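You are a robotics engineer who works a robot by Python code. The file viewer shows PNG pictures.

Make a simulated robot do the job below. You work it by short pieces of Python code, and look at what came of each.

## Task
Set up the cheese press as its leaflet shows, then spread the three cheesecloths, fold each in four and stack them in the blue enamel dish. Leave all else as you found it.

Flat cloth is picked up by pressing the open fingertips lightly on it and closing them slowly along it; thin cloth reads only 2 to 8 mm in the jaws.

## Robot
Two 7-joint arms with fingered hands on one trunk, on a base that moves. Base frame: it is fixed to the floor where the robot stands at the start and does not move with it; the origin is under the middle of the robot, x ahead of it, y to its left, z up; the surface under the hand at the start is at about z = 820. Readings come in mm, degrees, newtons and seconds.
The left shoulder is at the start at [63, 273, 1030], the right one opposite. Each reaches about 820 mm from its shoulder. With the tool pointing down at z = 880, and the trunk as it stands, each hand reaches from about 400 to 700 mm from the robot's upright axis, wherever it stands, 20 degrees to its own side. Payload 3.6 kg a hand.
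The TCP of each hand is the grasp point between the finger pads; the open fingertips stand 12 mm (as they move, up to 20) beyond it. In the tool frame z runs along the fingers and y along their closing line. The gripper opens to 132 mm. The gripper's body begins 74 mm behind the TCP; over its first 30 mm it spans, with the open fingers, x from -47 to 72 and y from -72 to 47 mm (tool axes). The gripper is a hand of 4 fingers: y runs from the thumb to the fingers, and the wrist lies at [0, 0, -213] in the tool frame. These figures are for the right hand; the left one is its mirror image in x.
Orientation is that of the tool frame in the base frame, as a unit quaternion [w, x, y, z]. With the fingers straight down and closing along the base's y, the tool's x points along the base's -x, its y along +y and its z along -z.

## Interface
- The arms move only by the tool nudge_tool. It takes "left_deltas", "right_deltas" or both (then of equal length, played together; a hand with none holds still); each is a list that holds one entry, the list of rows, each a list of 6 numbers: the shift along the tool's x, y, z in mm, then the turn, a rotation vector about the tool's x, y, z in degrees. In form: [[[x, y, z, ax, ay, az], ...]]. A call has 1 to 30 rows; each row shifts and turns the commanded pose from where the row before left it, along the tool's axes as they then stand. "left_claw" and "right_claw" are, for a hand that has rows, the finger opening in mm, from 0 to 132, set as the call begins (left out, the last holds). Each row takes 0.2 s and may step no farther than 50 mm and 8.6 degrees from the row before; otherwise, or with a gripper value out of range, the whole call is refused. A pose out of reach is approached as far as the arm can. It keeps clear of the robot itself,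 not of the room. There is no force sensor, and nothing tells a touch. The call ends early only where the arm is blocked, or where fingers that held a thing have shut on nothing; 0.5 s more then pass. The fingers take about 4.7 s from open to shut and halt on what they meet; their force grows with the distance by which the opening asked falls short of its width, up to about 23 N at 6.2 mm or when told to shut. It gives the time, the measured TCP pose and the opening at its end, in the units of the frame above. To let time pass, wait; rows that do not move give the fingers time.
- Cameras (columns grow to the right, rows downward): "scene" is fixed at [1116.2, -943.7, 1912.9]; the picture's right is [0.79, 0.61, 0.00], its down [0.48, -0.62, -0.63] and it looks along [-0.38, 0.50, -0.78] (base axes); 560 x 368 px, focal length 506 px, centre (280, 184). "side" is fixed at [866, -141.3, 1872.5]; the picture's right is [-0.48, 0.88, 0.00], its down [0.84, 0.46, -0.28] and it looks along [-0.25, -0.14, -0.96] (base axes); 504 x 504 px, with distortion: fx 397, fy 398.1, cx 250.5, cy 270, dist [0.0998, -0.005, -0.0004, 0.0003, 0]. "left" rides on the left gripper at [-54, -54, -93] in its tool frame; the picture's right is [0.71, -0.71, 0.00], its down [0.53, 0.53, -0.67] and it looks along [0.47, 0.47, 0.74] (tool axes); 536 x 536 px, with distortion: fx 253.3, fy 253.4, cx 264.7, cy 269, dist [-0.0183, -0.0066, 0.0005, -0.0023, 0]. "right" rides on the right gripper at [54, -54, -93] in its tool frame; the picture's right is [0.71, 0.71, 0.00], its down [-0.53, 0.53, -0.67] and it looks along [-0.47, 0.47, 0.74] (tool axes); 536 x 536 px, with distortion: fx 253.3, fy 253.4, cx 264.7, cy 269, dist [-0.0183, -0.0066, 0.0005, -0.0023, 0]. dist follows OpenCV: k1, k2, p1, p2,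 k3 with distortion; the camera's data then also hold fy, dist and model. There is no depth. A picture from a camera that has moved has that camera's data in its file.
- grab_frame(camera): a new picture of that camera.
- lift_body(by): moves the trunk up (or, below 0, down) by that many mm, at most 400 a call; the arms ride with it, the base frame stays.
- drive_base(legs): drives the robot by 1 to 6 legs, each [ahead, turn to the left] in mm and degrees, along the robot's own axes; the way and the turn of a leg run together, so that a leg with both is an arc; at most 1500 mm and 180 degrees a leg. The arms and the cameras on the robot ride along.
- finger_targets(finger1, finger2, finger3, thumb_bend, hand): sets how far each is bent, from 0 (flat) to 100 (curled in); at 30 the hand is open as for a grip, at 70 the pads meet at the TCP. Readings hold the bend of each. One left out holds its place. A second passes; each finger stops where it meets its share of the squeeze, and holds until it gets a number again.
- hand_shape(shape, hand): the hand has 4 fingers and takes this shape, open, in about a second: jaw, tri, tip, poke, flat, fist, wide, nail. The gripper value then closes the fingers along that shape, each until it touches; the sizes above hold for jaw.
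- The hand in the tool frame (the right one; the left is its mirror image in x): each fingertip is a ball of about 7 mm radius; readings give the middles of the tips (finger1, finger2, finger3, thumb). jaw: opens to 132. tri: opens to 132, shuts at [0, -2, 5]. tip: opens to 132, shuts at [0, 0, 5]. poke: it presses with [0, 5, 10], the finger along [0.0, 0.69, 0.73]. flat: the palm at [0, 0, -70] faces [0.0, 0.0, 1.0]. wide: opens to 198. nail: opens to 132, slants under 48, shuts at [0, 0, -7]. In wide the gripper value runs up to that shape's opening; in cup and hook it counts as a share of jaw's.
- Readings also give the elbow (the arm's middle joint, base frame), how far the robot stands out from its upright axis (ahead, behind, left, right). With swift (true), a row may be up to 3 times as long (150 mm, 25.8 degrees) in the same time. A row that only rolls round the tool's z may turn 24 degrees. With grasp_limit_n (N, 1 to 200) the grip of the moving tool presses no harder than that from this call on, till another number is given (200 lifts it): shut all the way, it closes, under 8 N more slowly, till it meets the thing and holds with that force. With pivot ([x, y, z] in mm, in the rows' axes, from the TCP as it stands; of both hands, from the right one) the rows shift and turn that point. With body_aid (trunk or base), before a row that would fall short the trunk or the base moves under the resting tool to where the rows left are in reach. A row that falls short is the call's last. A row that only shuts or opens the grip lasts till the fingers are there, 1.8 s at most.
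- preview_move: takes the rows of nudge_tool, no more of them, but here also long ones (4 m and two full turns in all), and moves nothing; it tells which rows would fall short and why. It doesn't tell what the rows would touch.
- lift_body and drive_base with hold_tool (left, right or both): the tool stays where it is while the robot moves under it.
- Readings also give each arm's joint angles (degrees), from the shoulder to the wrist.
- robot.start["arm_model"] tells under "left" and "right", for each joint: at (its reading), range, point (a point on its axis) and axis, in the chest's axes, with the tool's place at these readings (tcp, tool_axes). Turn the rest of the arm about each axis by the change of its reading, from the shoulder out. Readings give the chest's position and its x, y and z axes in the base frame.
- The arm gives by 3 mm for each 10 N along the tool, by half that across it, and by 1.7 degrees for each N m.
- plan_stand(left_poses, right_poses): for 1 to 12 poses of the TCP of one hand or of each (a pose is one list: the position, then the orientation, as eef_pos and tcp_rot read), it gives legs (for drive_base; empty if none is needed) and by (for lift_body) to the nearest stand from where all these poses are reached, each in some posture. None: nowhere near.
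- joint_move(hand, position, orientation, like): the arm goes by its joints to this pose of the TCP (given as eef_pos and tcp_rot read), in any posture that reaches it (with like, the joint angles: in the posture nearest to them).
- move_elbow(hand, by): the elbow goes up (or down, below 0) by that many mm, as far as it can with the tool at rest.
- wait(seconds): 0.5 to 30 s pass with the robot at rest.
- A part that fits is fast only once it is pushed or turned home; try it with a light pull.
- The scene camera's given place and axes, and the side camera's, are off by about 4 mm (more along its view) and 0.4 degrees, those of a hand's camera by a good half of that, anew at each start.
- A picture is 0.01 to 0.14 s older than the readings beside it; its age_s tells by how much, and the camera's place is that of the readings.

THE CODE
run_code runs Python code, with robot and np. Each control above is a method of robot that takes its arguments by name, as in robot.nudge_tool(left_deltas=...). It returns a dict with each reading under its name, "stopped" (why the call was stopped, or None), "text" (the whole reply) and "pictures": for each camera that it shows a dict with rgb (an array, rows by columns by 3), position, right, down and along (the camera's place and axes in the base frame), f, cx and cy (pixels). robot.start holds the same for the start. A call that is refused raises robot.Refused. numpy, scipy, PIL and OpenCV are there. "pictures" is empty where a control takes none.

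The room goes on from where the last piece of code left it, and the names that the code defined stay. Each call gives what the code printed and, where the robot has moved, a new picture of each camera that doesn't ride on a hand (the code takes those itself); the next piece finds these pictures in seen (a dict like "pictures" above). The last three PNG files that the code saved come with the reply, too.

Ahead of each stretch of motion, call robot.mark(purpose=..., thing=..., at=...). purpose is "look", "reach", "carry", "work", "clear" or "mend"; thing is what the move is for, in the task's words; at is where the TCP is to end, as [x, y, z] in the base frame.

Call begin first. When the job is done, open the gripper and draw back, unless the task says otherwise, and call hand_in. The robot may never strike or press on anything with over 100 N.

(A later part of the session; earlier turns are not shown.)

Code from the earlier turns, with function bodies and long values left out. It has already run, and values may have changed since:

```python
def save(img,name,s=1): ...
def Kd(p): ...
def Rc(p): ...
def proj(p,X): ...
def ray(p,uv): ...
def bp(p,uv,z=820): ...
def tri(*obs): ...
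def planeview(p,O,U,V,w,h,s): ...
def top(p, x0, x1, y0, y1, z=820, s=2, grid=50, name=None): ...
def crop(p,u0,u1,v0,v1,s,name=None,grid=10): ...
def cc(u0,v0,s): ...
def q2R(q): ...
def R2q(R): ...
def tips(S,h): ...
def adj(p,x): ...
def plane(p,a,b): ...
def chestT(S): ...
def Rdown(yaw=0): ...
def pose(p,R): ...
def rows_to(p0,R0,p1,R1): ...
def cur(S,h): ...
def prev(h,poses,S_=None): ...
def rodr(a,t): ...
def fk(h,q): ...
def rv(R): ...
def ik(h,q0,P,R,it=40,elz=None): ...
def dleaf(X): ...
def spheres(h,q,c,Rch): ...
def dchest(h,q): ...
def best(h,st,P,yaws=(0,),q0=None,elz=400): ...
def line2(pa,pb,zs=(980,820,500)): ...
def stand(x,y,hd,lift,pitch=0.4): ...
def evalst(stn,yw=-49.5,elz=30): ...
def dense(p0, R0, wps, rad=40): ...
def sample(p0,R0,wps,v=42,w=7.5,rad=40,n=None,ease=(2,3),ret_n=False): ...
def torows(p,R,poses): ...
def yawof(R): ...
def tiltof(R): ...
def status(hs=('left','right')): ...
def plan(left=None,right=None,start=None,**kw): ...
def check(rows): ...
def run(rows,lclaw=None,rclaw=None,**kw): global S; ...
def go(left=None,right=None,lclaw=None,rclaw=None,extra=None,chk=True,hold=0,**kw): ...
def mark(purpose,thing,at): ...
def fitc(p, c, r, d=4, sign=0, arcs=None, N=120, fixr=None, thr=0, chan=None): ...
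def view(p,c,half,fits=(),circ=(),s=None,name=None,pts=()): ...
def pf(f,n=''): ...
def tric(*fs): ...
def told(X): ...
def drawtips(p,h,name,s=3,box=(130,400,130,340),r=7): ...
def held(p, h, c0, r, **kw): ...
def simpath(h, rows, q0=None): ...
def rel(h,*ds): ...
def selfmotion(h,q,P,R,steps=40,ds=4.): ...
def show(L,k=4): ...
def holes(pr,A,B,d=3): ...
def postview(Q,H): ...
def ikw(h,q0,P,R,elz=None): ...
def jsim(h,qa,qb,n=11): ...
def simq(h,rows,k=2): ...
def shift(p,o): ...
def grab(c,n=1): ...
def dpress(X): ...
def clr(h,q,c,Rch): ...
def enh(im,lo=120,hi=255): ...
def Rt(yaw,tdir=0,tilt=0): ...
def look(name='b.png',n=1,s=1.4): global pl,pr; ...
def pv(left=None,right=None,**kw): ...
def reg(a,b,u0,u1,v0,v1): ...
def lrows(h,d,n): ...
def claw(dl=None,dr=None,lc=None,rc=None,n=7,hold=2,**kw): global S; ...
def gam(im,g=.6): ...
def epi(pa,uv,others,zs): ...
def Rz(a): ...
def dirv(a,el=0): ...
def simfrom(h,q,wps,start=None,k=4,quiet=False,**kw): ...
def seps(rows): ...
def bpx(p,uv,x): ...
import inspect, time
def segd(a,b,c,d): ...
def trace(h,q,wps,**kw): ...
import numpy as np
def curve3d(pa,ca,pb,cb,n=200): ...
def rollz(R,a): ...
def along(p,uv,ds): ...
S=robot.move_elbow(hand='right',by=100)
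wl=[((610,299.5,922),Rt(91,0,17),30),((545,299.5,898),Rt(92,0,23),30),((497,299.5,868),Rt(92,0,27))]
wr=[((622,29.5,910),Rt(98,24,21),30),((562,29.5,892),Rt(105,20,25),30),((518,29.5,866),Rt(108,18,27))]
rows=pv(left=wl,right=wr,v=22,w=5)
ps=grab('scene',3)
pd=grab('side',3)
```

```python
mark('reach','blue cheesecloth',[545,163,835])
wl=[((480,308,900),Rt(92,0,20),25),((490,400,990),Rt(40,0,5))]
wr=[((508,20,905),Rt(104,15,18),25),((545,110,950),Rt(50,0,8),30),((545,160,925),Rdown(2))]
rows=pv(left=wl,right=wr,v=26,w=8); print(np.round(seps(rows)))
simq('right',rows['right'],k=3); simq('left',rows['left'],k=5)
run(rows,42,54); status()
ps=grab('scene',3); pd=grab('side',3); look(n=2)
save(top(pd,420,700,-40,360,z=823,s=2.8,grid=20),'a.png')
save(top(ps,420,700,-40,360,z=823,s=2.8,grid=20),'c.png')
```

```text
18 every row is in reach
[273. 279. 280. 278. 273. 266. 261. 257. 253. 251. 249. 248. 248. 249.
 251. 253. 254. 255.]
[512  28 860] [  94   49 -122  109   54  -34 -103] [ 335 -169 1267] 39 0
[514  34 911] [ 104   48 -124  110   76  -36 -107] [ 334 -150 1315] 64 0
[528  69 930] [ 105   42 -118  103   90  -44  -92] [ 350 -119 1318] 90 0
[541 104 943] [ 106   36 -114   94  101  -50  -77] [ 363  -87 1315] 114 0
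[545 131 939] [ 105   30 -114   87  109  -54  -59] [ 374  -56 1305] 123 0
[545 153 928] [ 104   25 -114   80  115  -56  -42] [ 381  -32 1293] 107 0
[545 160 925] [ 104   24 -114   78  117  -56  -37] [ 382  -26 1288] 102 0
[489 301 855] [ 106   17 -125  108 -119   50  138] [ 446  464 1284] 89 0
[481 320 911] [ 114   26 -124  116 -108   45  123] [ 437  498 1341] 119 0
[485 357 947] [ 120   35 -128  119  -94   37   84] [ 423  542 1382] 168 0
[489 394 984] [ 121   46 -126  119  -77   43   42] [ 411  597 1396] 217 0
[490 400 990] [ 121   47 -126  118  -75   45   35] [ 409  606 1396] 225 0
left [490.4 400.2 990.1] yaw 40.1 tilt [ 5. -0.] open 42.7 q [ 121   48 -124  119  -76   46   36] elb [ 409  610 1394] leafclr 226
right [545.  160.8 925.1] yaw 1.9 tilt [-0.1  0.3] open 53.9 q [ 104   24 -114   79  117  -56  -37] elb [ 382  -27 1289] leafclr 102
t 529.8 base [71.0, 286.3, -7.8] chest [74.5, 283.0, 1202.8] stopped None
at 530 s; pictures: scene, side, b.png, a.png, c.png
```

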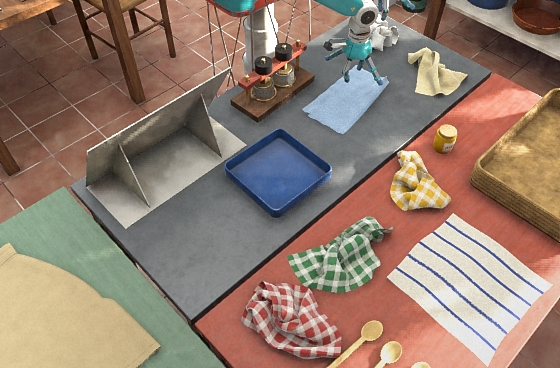

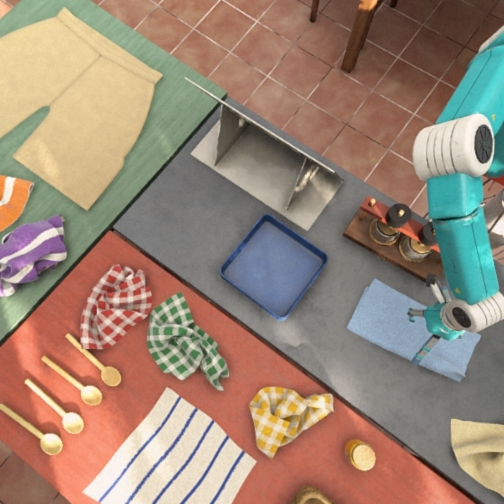

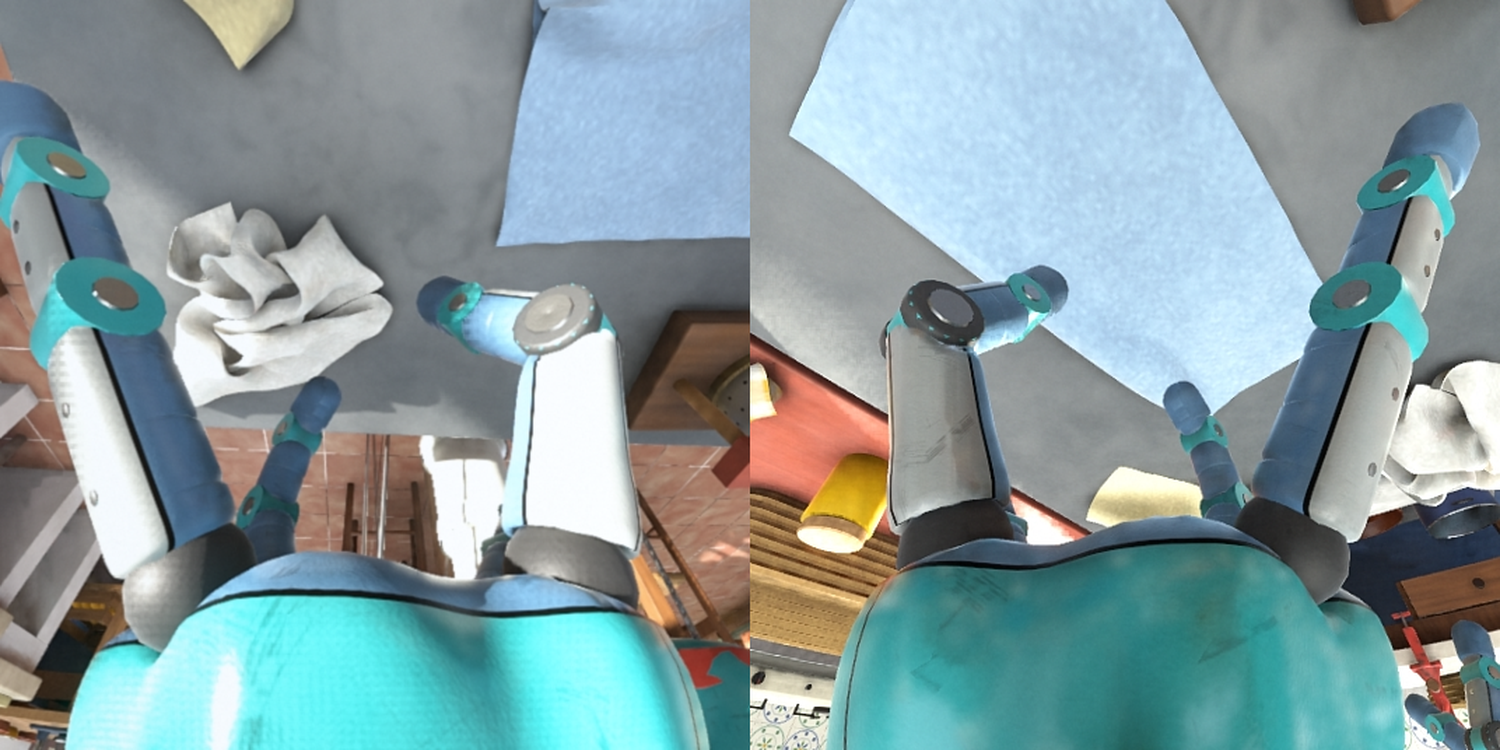

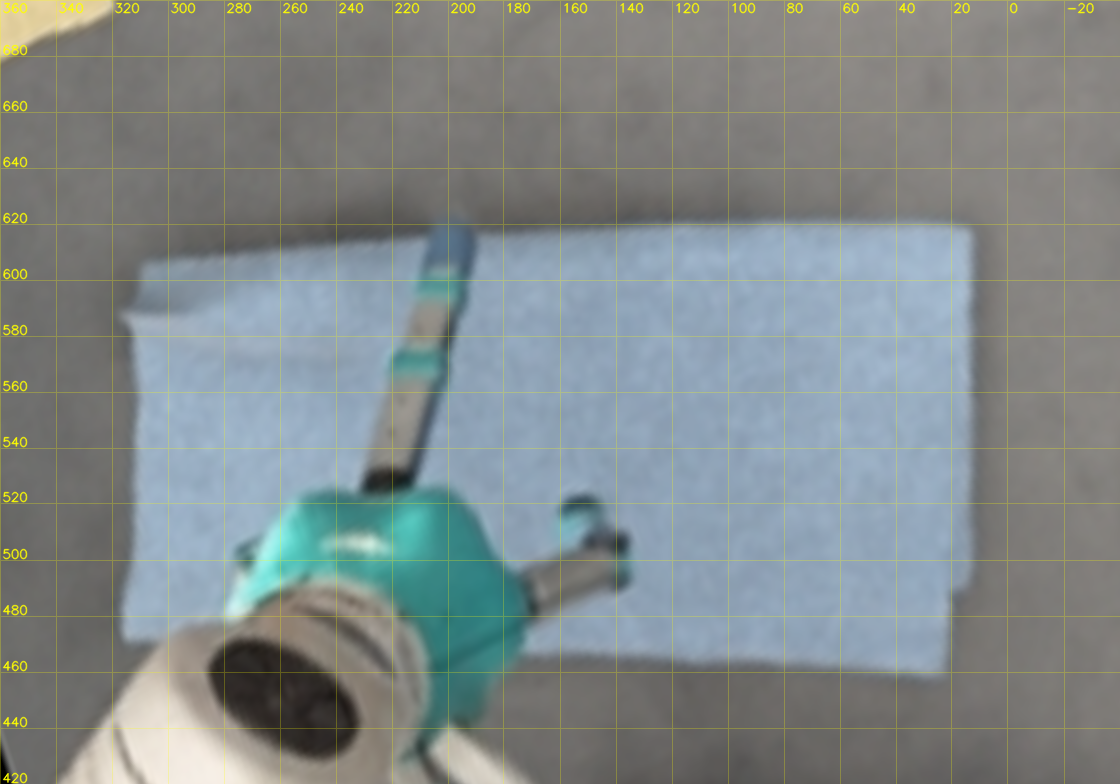

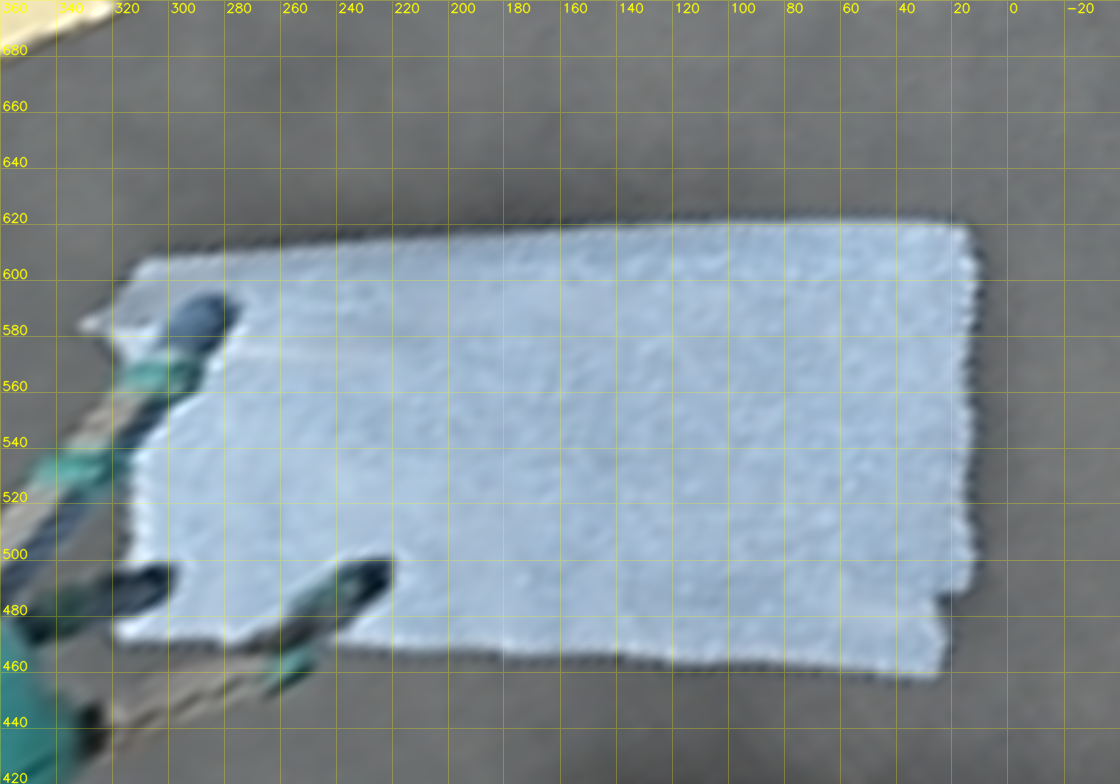

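```python
go(right=[((547,164,836),Rdown(1))],v=24)
go(right=[((547,164,832.5),Rdown(1))],v=5)
mark('work','blue cheesecloth',[547,164,833])
claw(None,[0,0,0],None,0,n=1,hold=0,grasp_limit_n=18)
if S['right_opening']>12: claw(None,[0,0,0],None,0,n=1,hold=0)
ps=grab('scene',2); pd=grab('side',2); look(n=1)
save(top(pd,420,700,-40,360,z=823,s=2.8,grid=20),'a.png')
save(top(ps,420,700,-40,360,z=823,s=2.8,grid=20),'c.png')
```

```text
right [547.1 162.9 835.1] yaw 1.0 tilt [ 0.1 -0.3] open 53.9 q [  95   16 -118   70  113  -51  -36] elb [ 390   -5 1225] leafclr 93
t 531.6 base [71.0, 286.3, -7.8] chest [74.5, 283.1, 1202.7] stopped None
right [547.3 164.6 833.5] yaw 1.0 tilt [-0.3 -0. ] open 53.9 q [  94   16 -117   69  113  -51  -37] elb [ 390   -6 1221] leafclr 94
t 532.3 base [71.0, 286.3, -7.8] chest [74.5, 283.1, 1202.7] stopped None
right [547.6 165.1 835.1] yaw 1.0 tilt [-0.2  0.1] open 0.0 q [  95   16 -117   69  113  -51  -37] elb [ 390   -6 1222] leafclr 94
t 535.2 base [71.0, 286.3, -7.8] chest [74.2, 283.4, 1202.7] stopped None
at 536 s; pictures: scene, side, b.png, a.png, c.png
```

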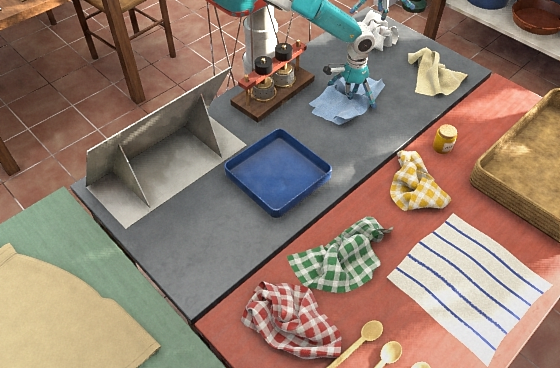

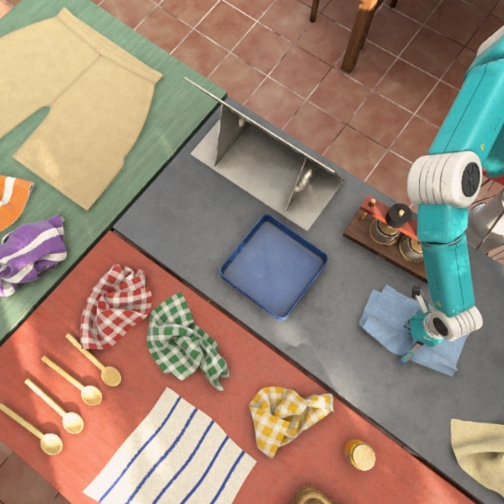

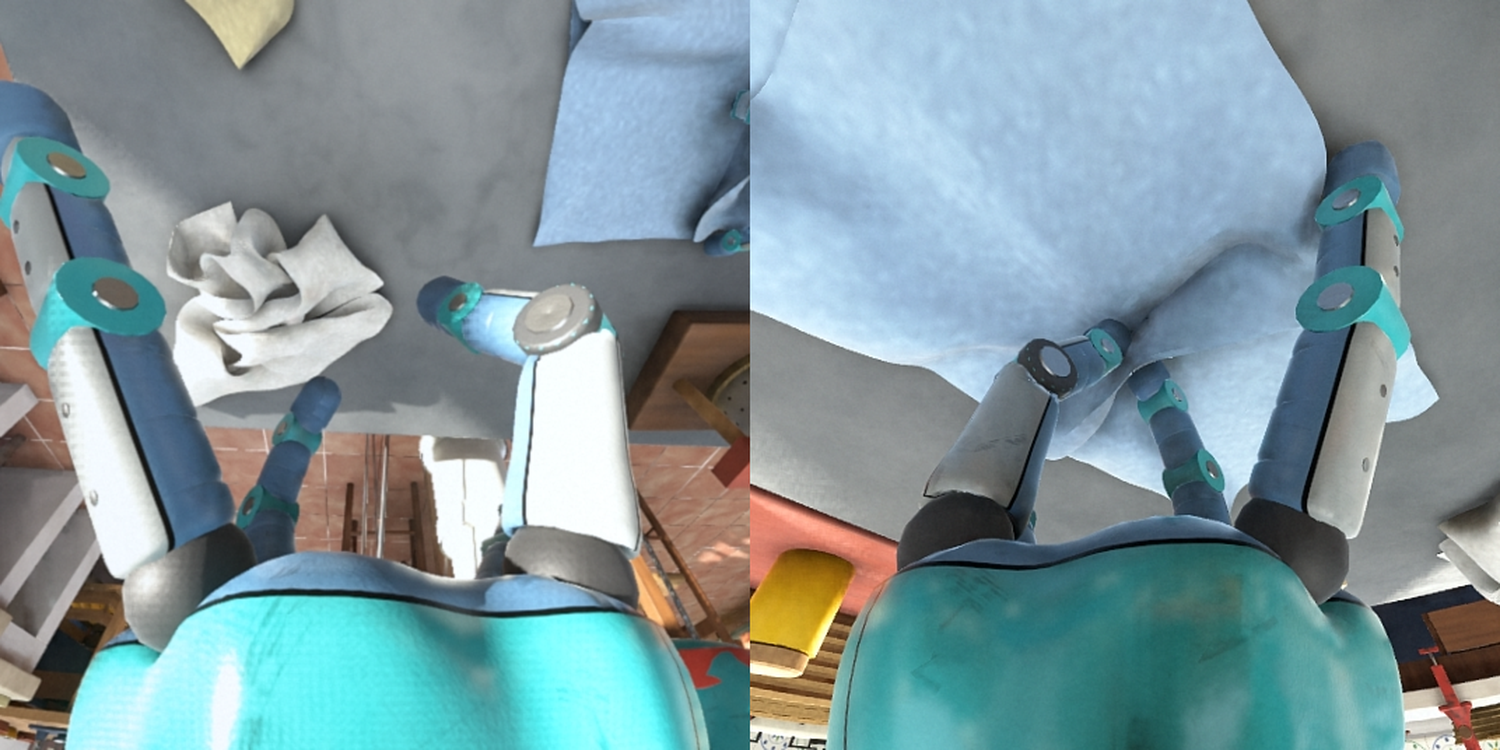

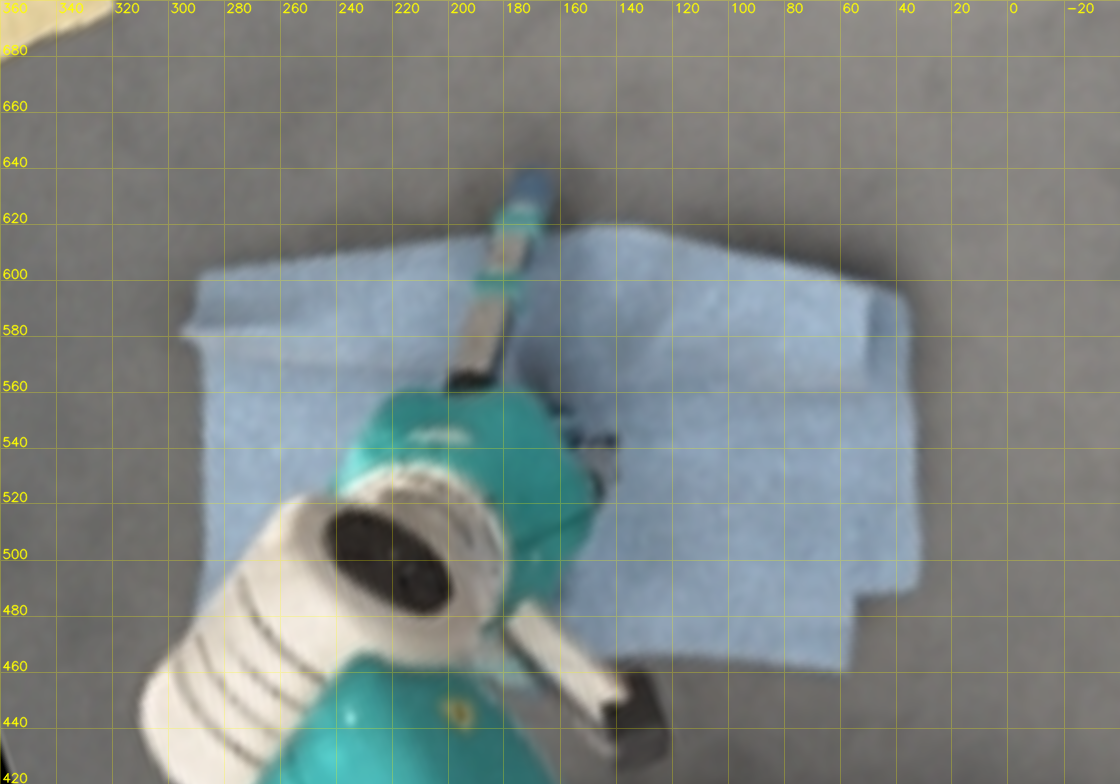

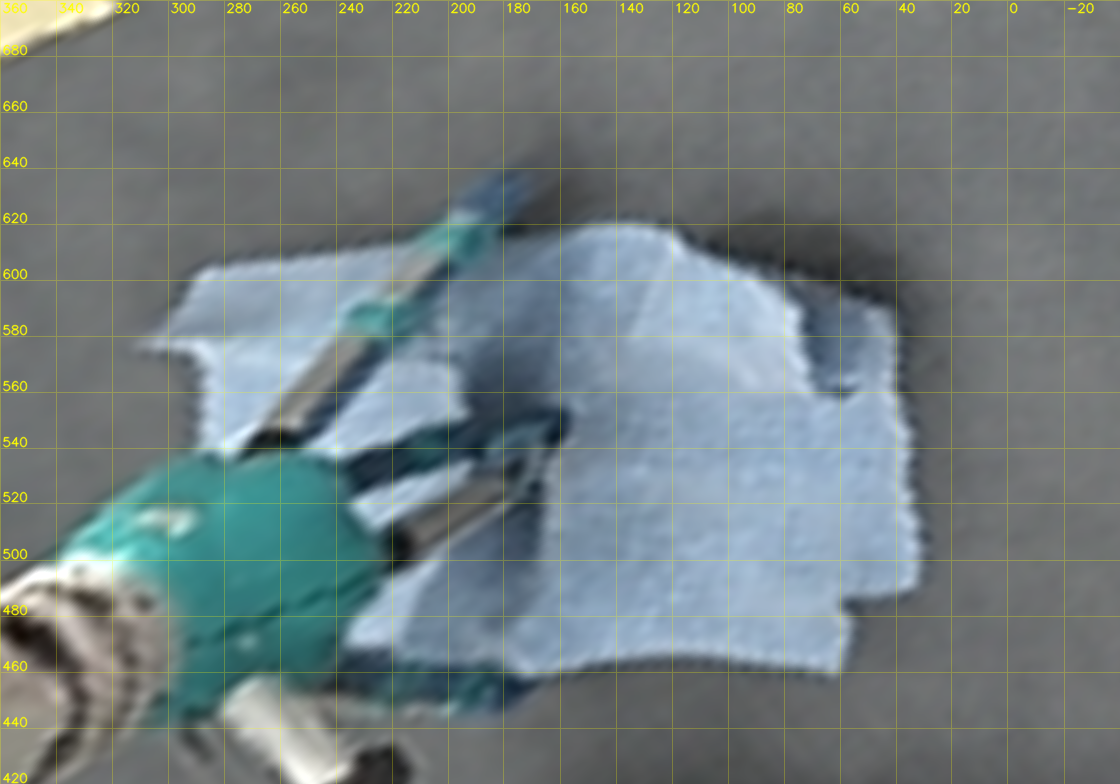

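```python
mark('work','blue cheesecloth',[547,-60,878])
go(right=[((547,150,885),Rdown(1))],v=16)
ps=grab('scene',2); pd=grab('side',2); look(n=1)
save(crop(ps,285,405,55,145,9,grid=10),'a.png')
save(crop(pd,340,490,265,395,7,grid=10),'c.png')
```

```text
right [545.9 149.3 882.9] yaw 1.0 tilt [-0.2 -0. ] open 0.0 q [ 100   22 -116   76  115  -53  -37] elb [ 386  -26 1263] leafclr 93
t 537.3 base [71.0, 286.3, -7.8] chest [74.8, 283.0, 1201.9] stopped None
at 537 s; pictures: scene, side, b.png, a.png, c.png
```

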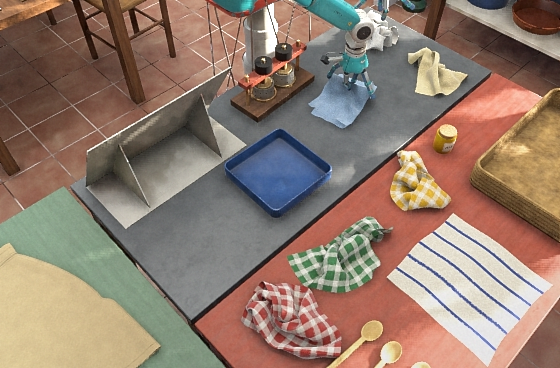

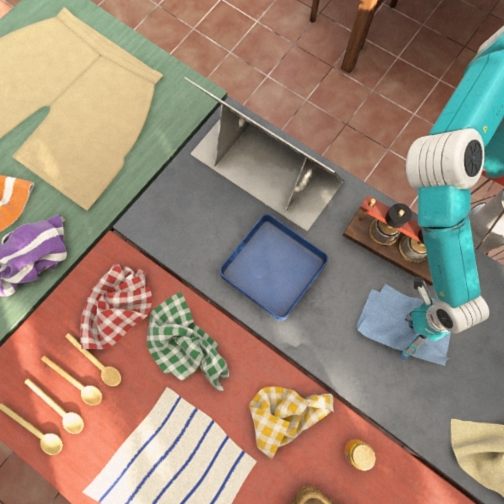

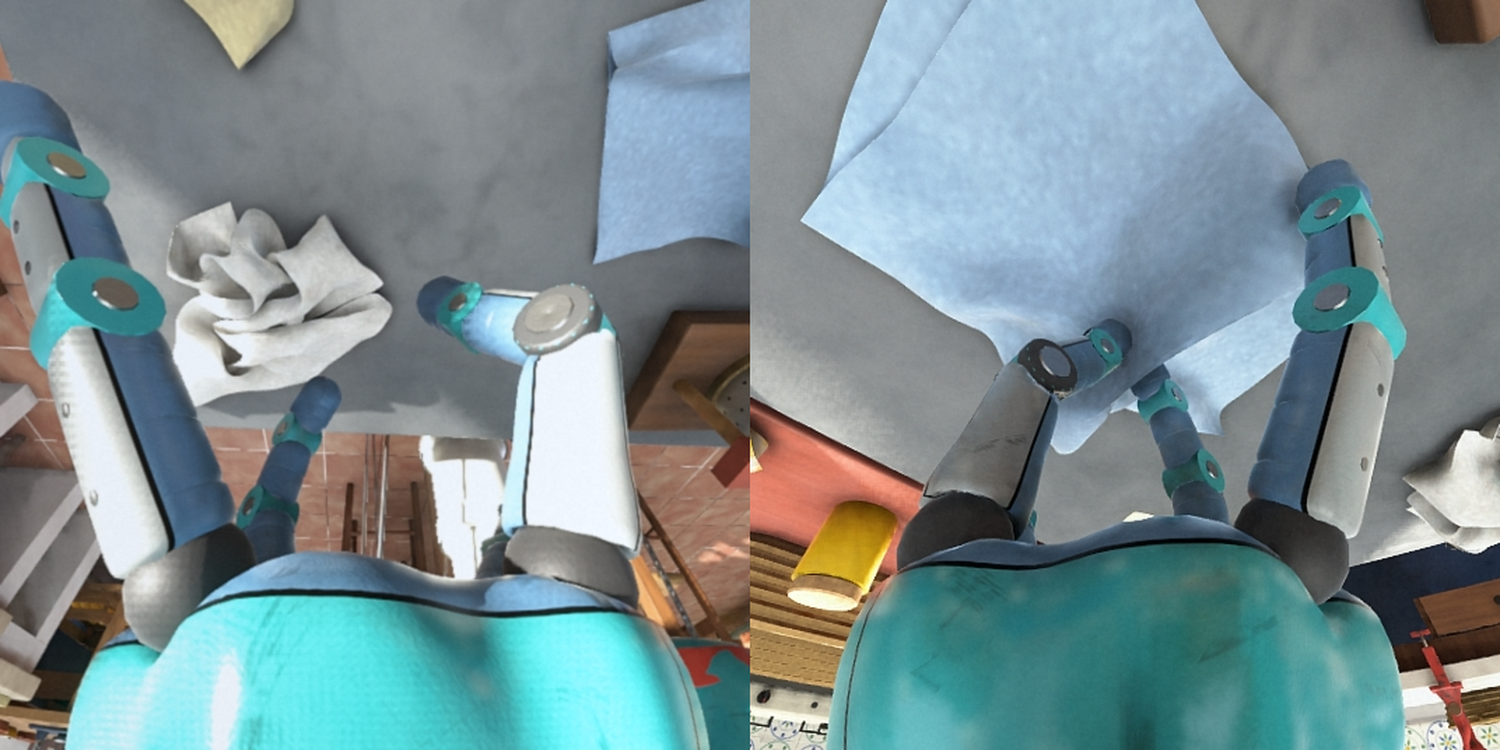

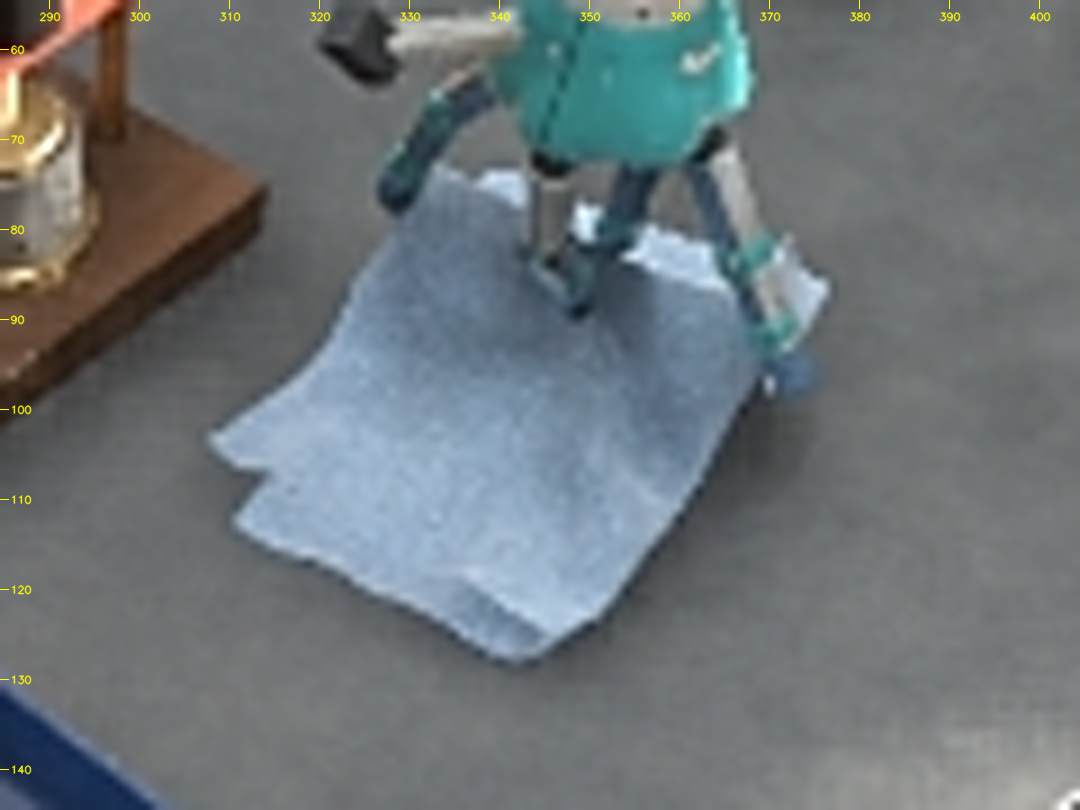

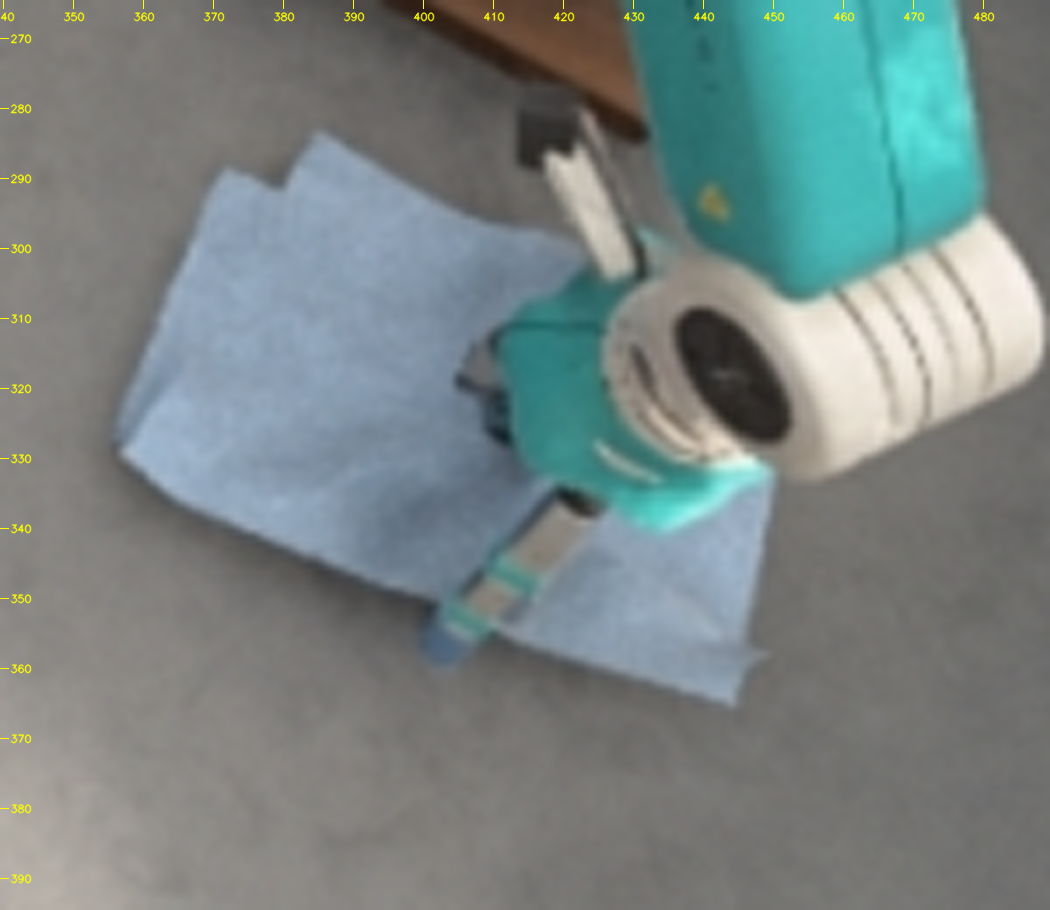

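```python
go(right=[((547,120,935),None,25),((547,70,962),Rdown(0))],v=18)
ps=grab('scene',1); pd=grab('side',1); look(n=1)
save(crop(ps,285,405,55,145,9,grid=10),'a.png')
save(crop(pd,340,490,265,395,7,grid=10),'c.png')
```

```text
right [547.   69.7 961.8] yaw 0.0 tilt [ 0.5 -0.2] open 0.0 q [ 107   39 -116   87  116  -57  -42] elb [ 357  -97 1321] leafclr 119
t 539.4 base [71.0, 286.3, -7.8] chest [75.0, 283.1, 1202.2] stopped None
at 540 s; pictures: scene, side, b.png, a.png, c.png
```

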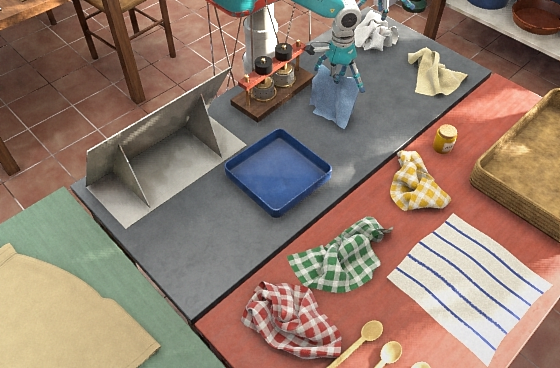

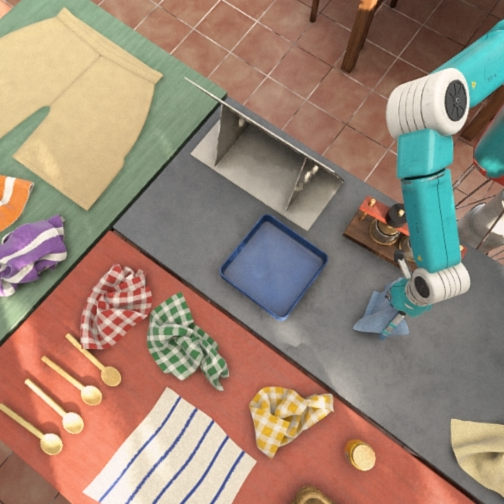

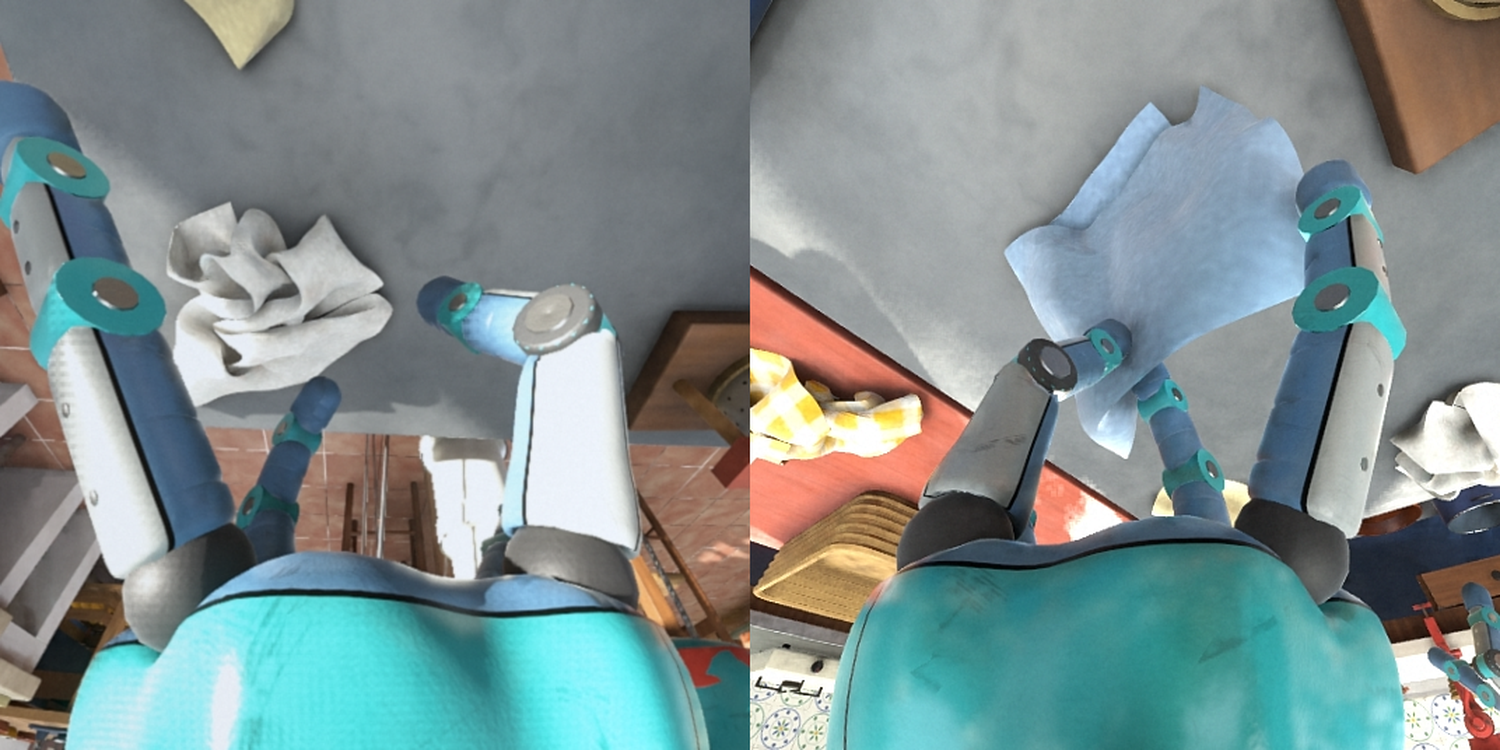

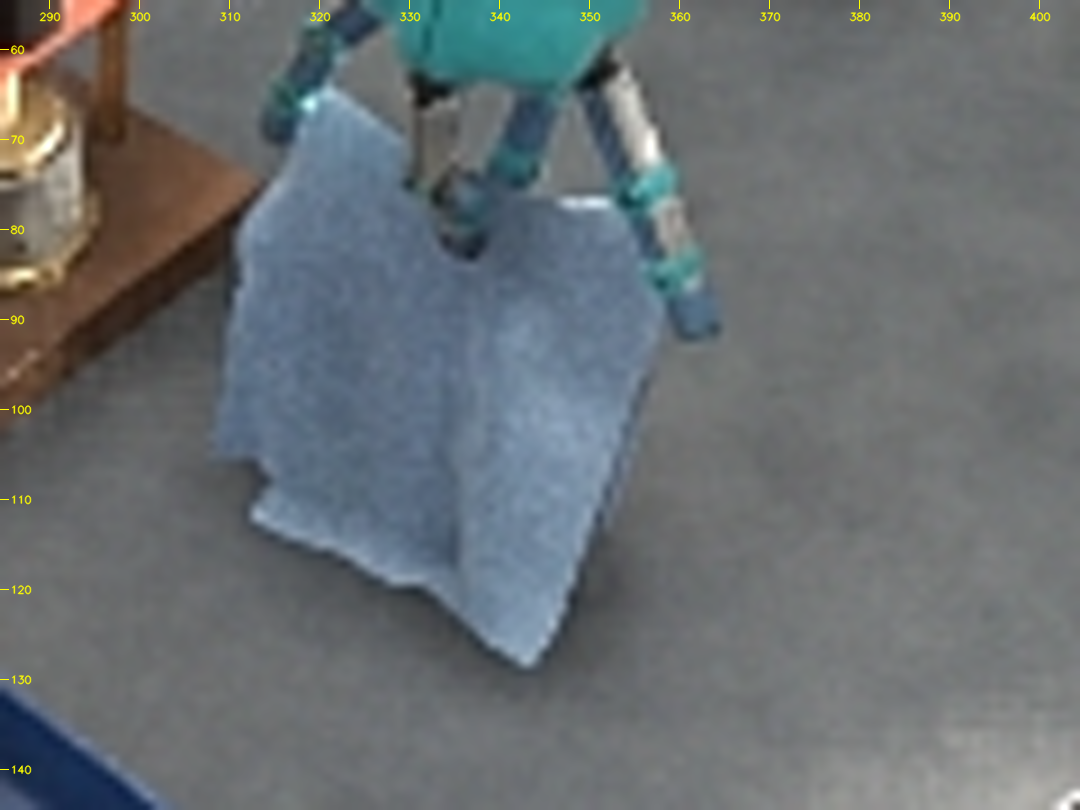

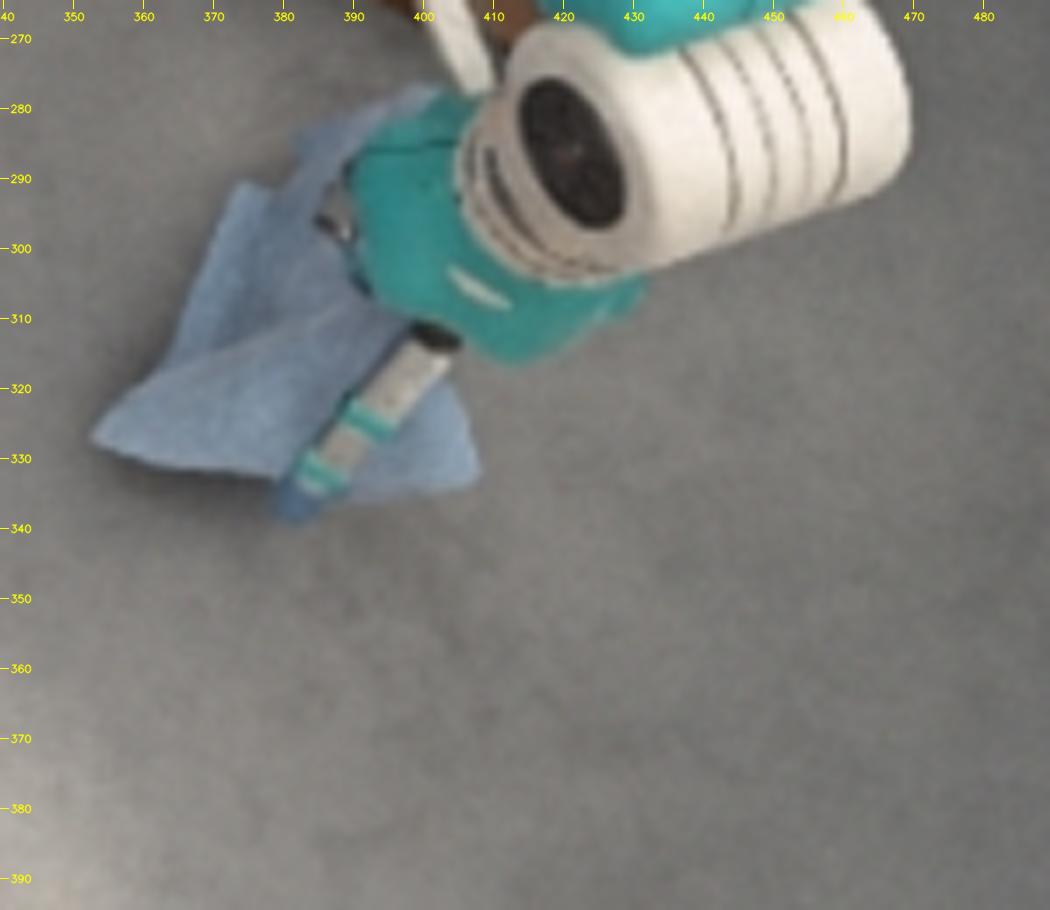

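```python
rows=pv(right=[((547,45,978),None,20),((547,-5,962),None,30),((547,-72,888),Rdown(-2))],v=18)
simq('right',rows['right'],k=3)
run(rows); status(('right',))
ps=grab('scene',1); pd=grab('side',1); look(n=1)
save(crop(ps,265,385,75,165,9,grid=10),'a.png')
save(crop(pd,290,440,225,355,7,grid=10),'c.png')
```

```text
13 every row is in reach
[547  64 965] [ 107   39 -116   87  116  -57  -43] [ 356 -100 1322] 121 0
[547  22 970] [ 106   45 -117   88  116  -58  -47] [ 343 -128 1325] 124 0
[547 -20 945] [ 103   48 -118   87  114  -56  -51] [ 336 -150 1309] 110 0
[547 -54 908] [  98   49 -119   84  113  -53  -55] [ 335 -163 1286] 95 0
[547 -72 888] [  95   50 -120   82  113  -52  -57] [ 334 -169 1271] 85 0
right [546.6 -72.  888.6] yaw -2.1 tilt [-0.1  0.1] open 0.0 q [  95   50 -120   82  113  -52  -57] elb [ 333 -169 1274] leafclr 87
t 542.9 base [71.0, 286.3, -7.8] chest [74.8, 283.1, 1202.3] stopped None
at 543 s; pictures: scene, side, b.png, a.png, c.png
```

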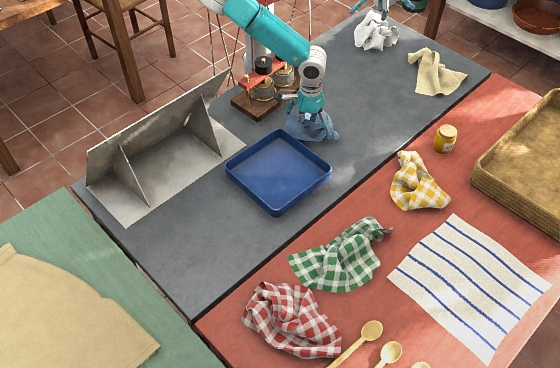

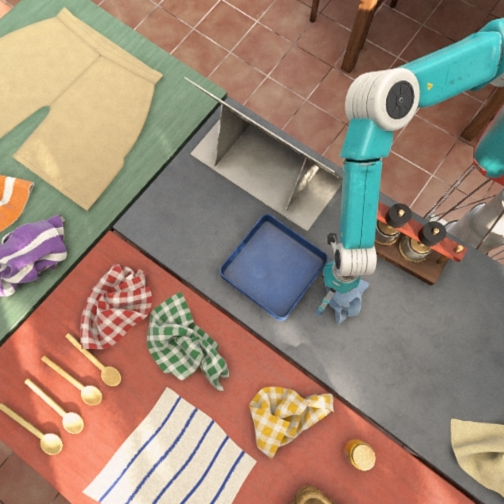

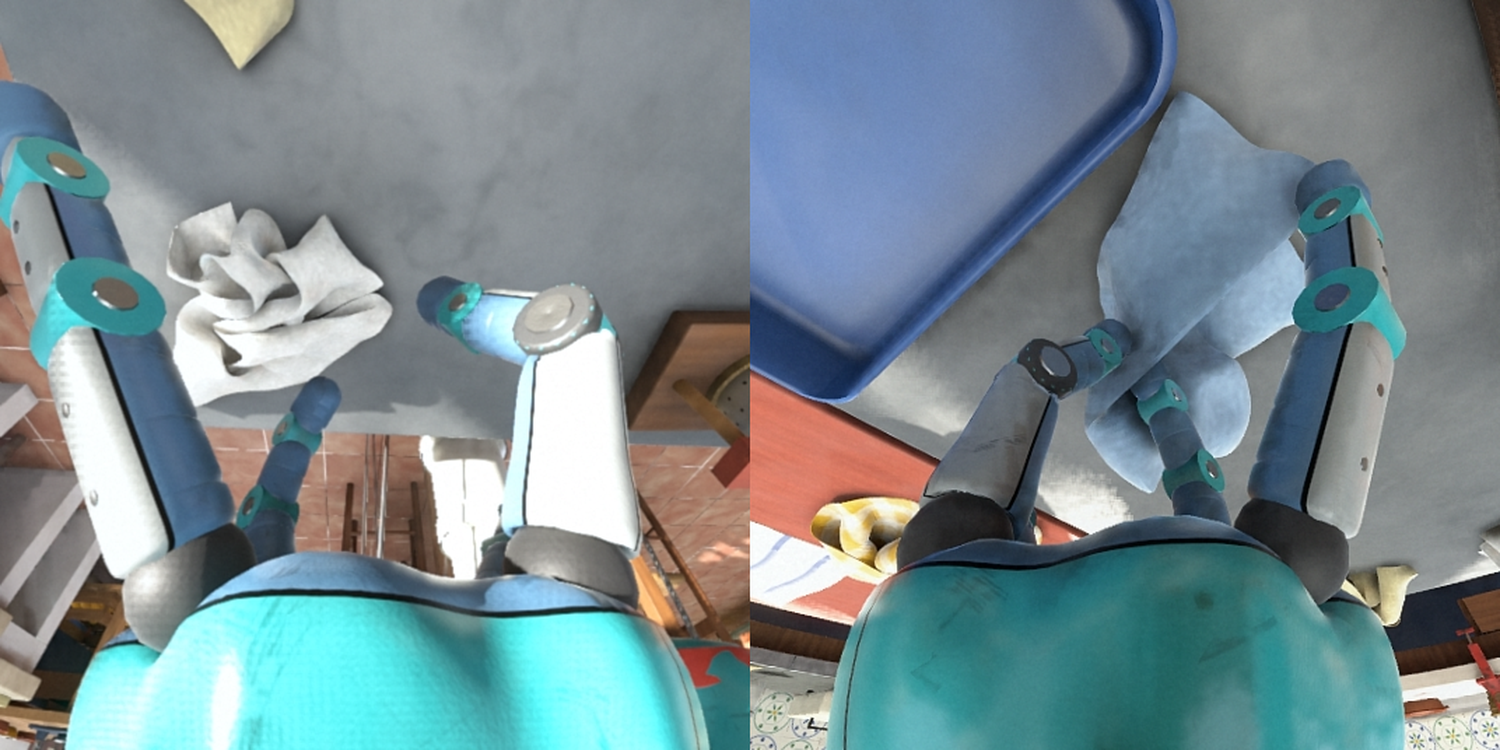

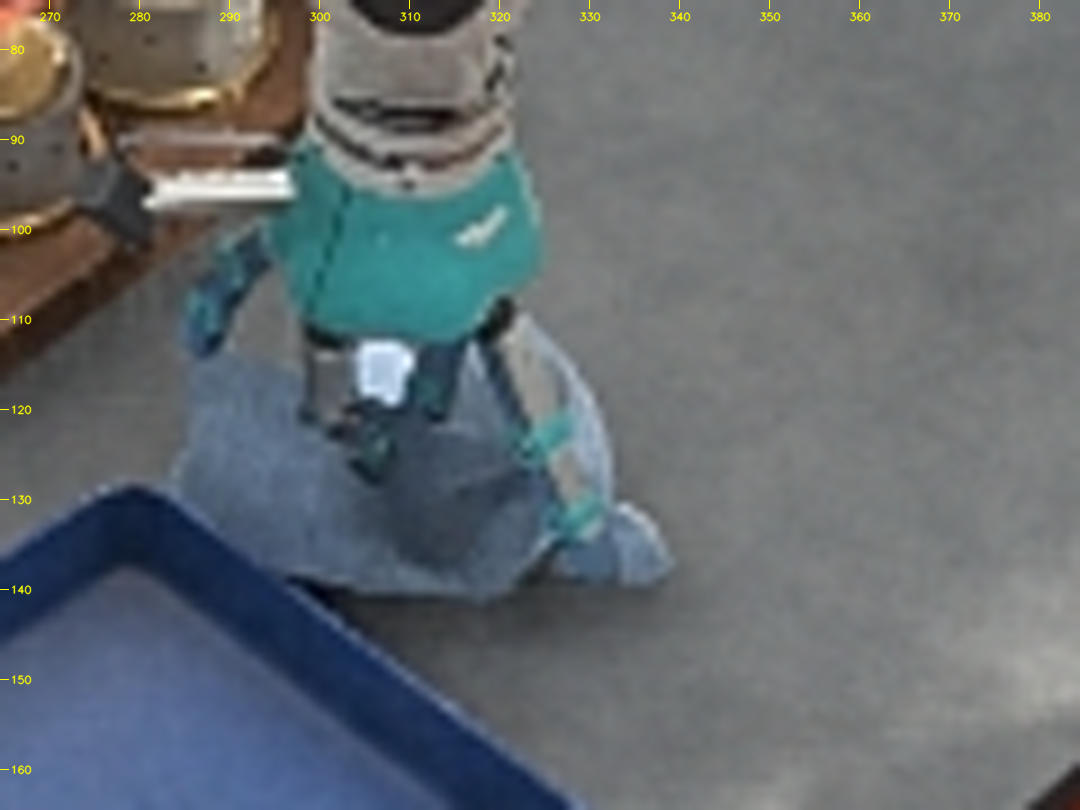

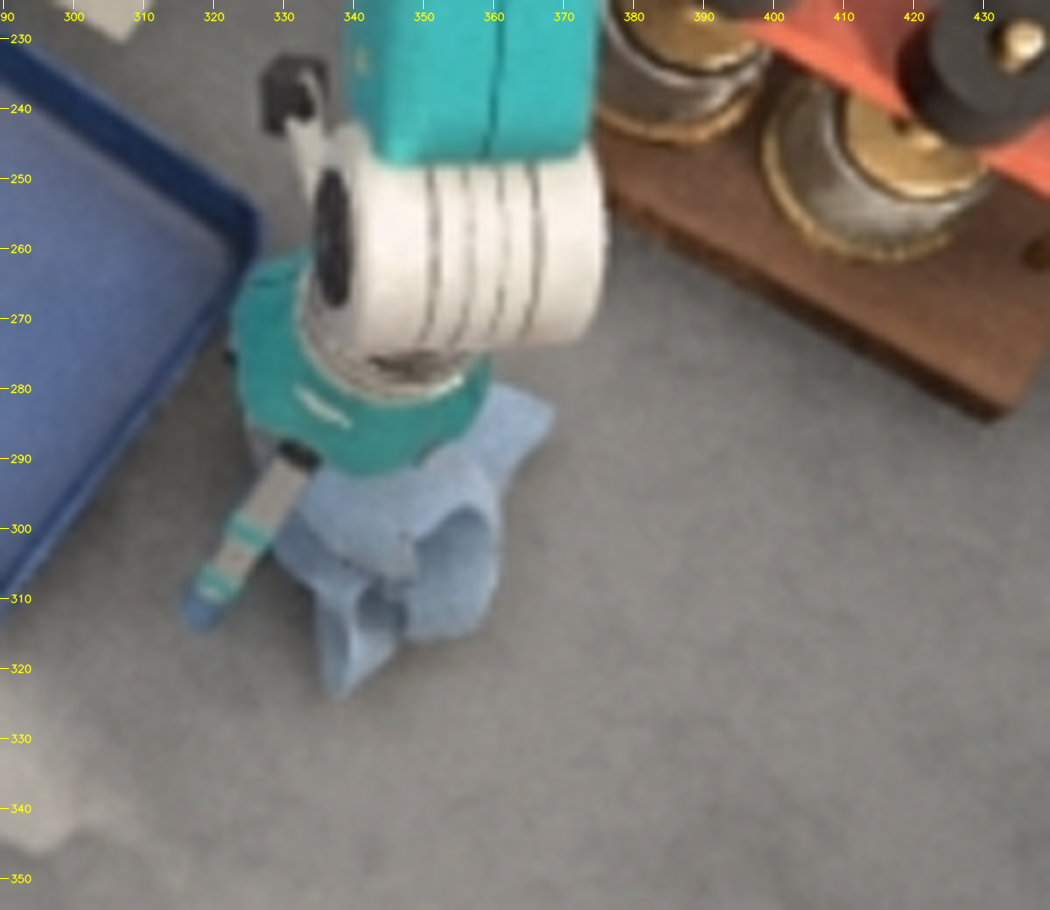

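```python
mark('mend','blue cheesecloth',[550,-35,1005])
go(right=[((550,-35,1005),Rdown(-4))],v=22)
time.sleep(1)
ps=grab('scene',2); pd=grab('side',2); look(n=1)
save(crop(ps,265,385,55,155,9,grid=10),'a.png')
save(crop(pd,290,440,225,355,7,grid=10),'c.png')
```

```text
right [ 550.1  -34.5 1004.9] yaw -4.2 tilt [-0.2  0. ] open 0.0 q [ 108   52 -117   87  119  -62  -52] elb [ 318 -159 1341] leafclr 129
t 545.1 base [71.0, 286.3, -7.8] chest [74.6, 283.1, 1202.7] stopped None
at 547 s; pictures: scene, side, b.png, a.png, c.png
```

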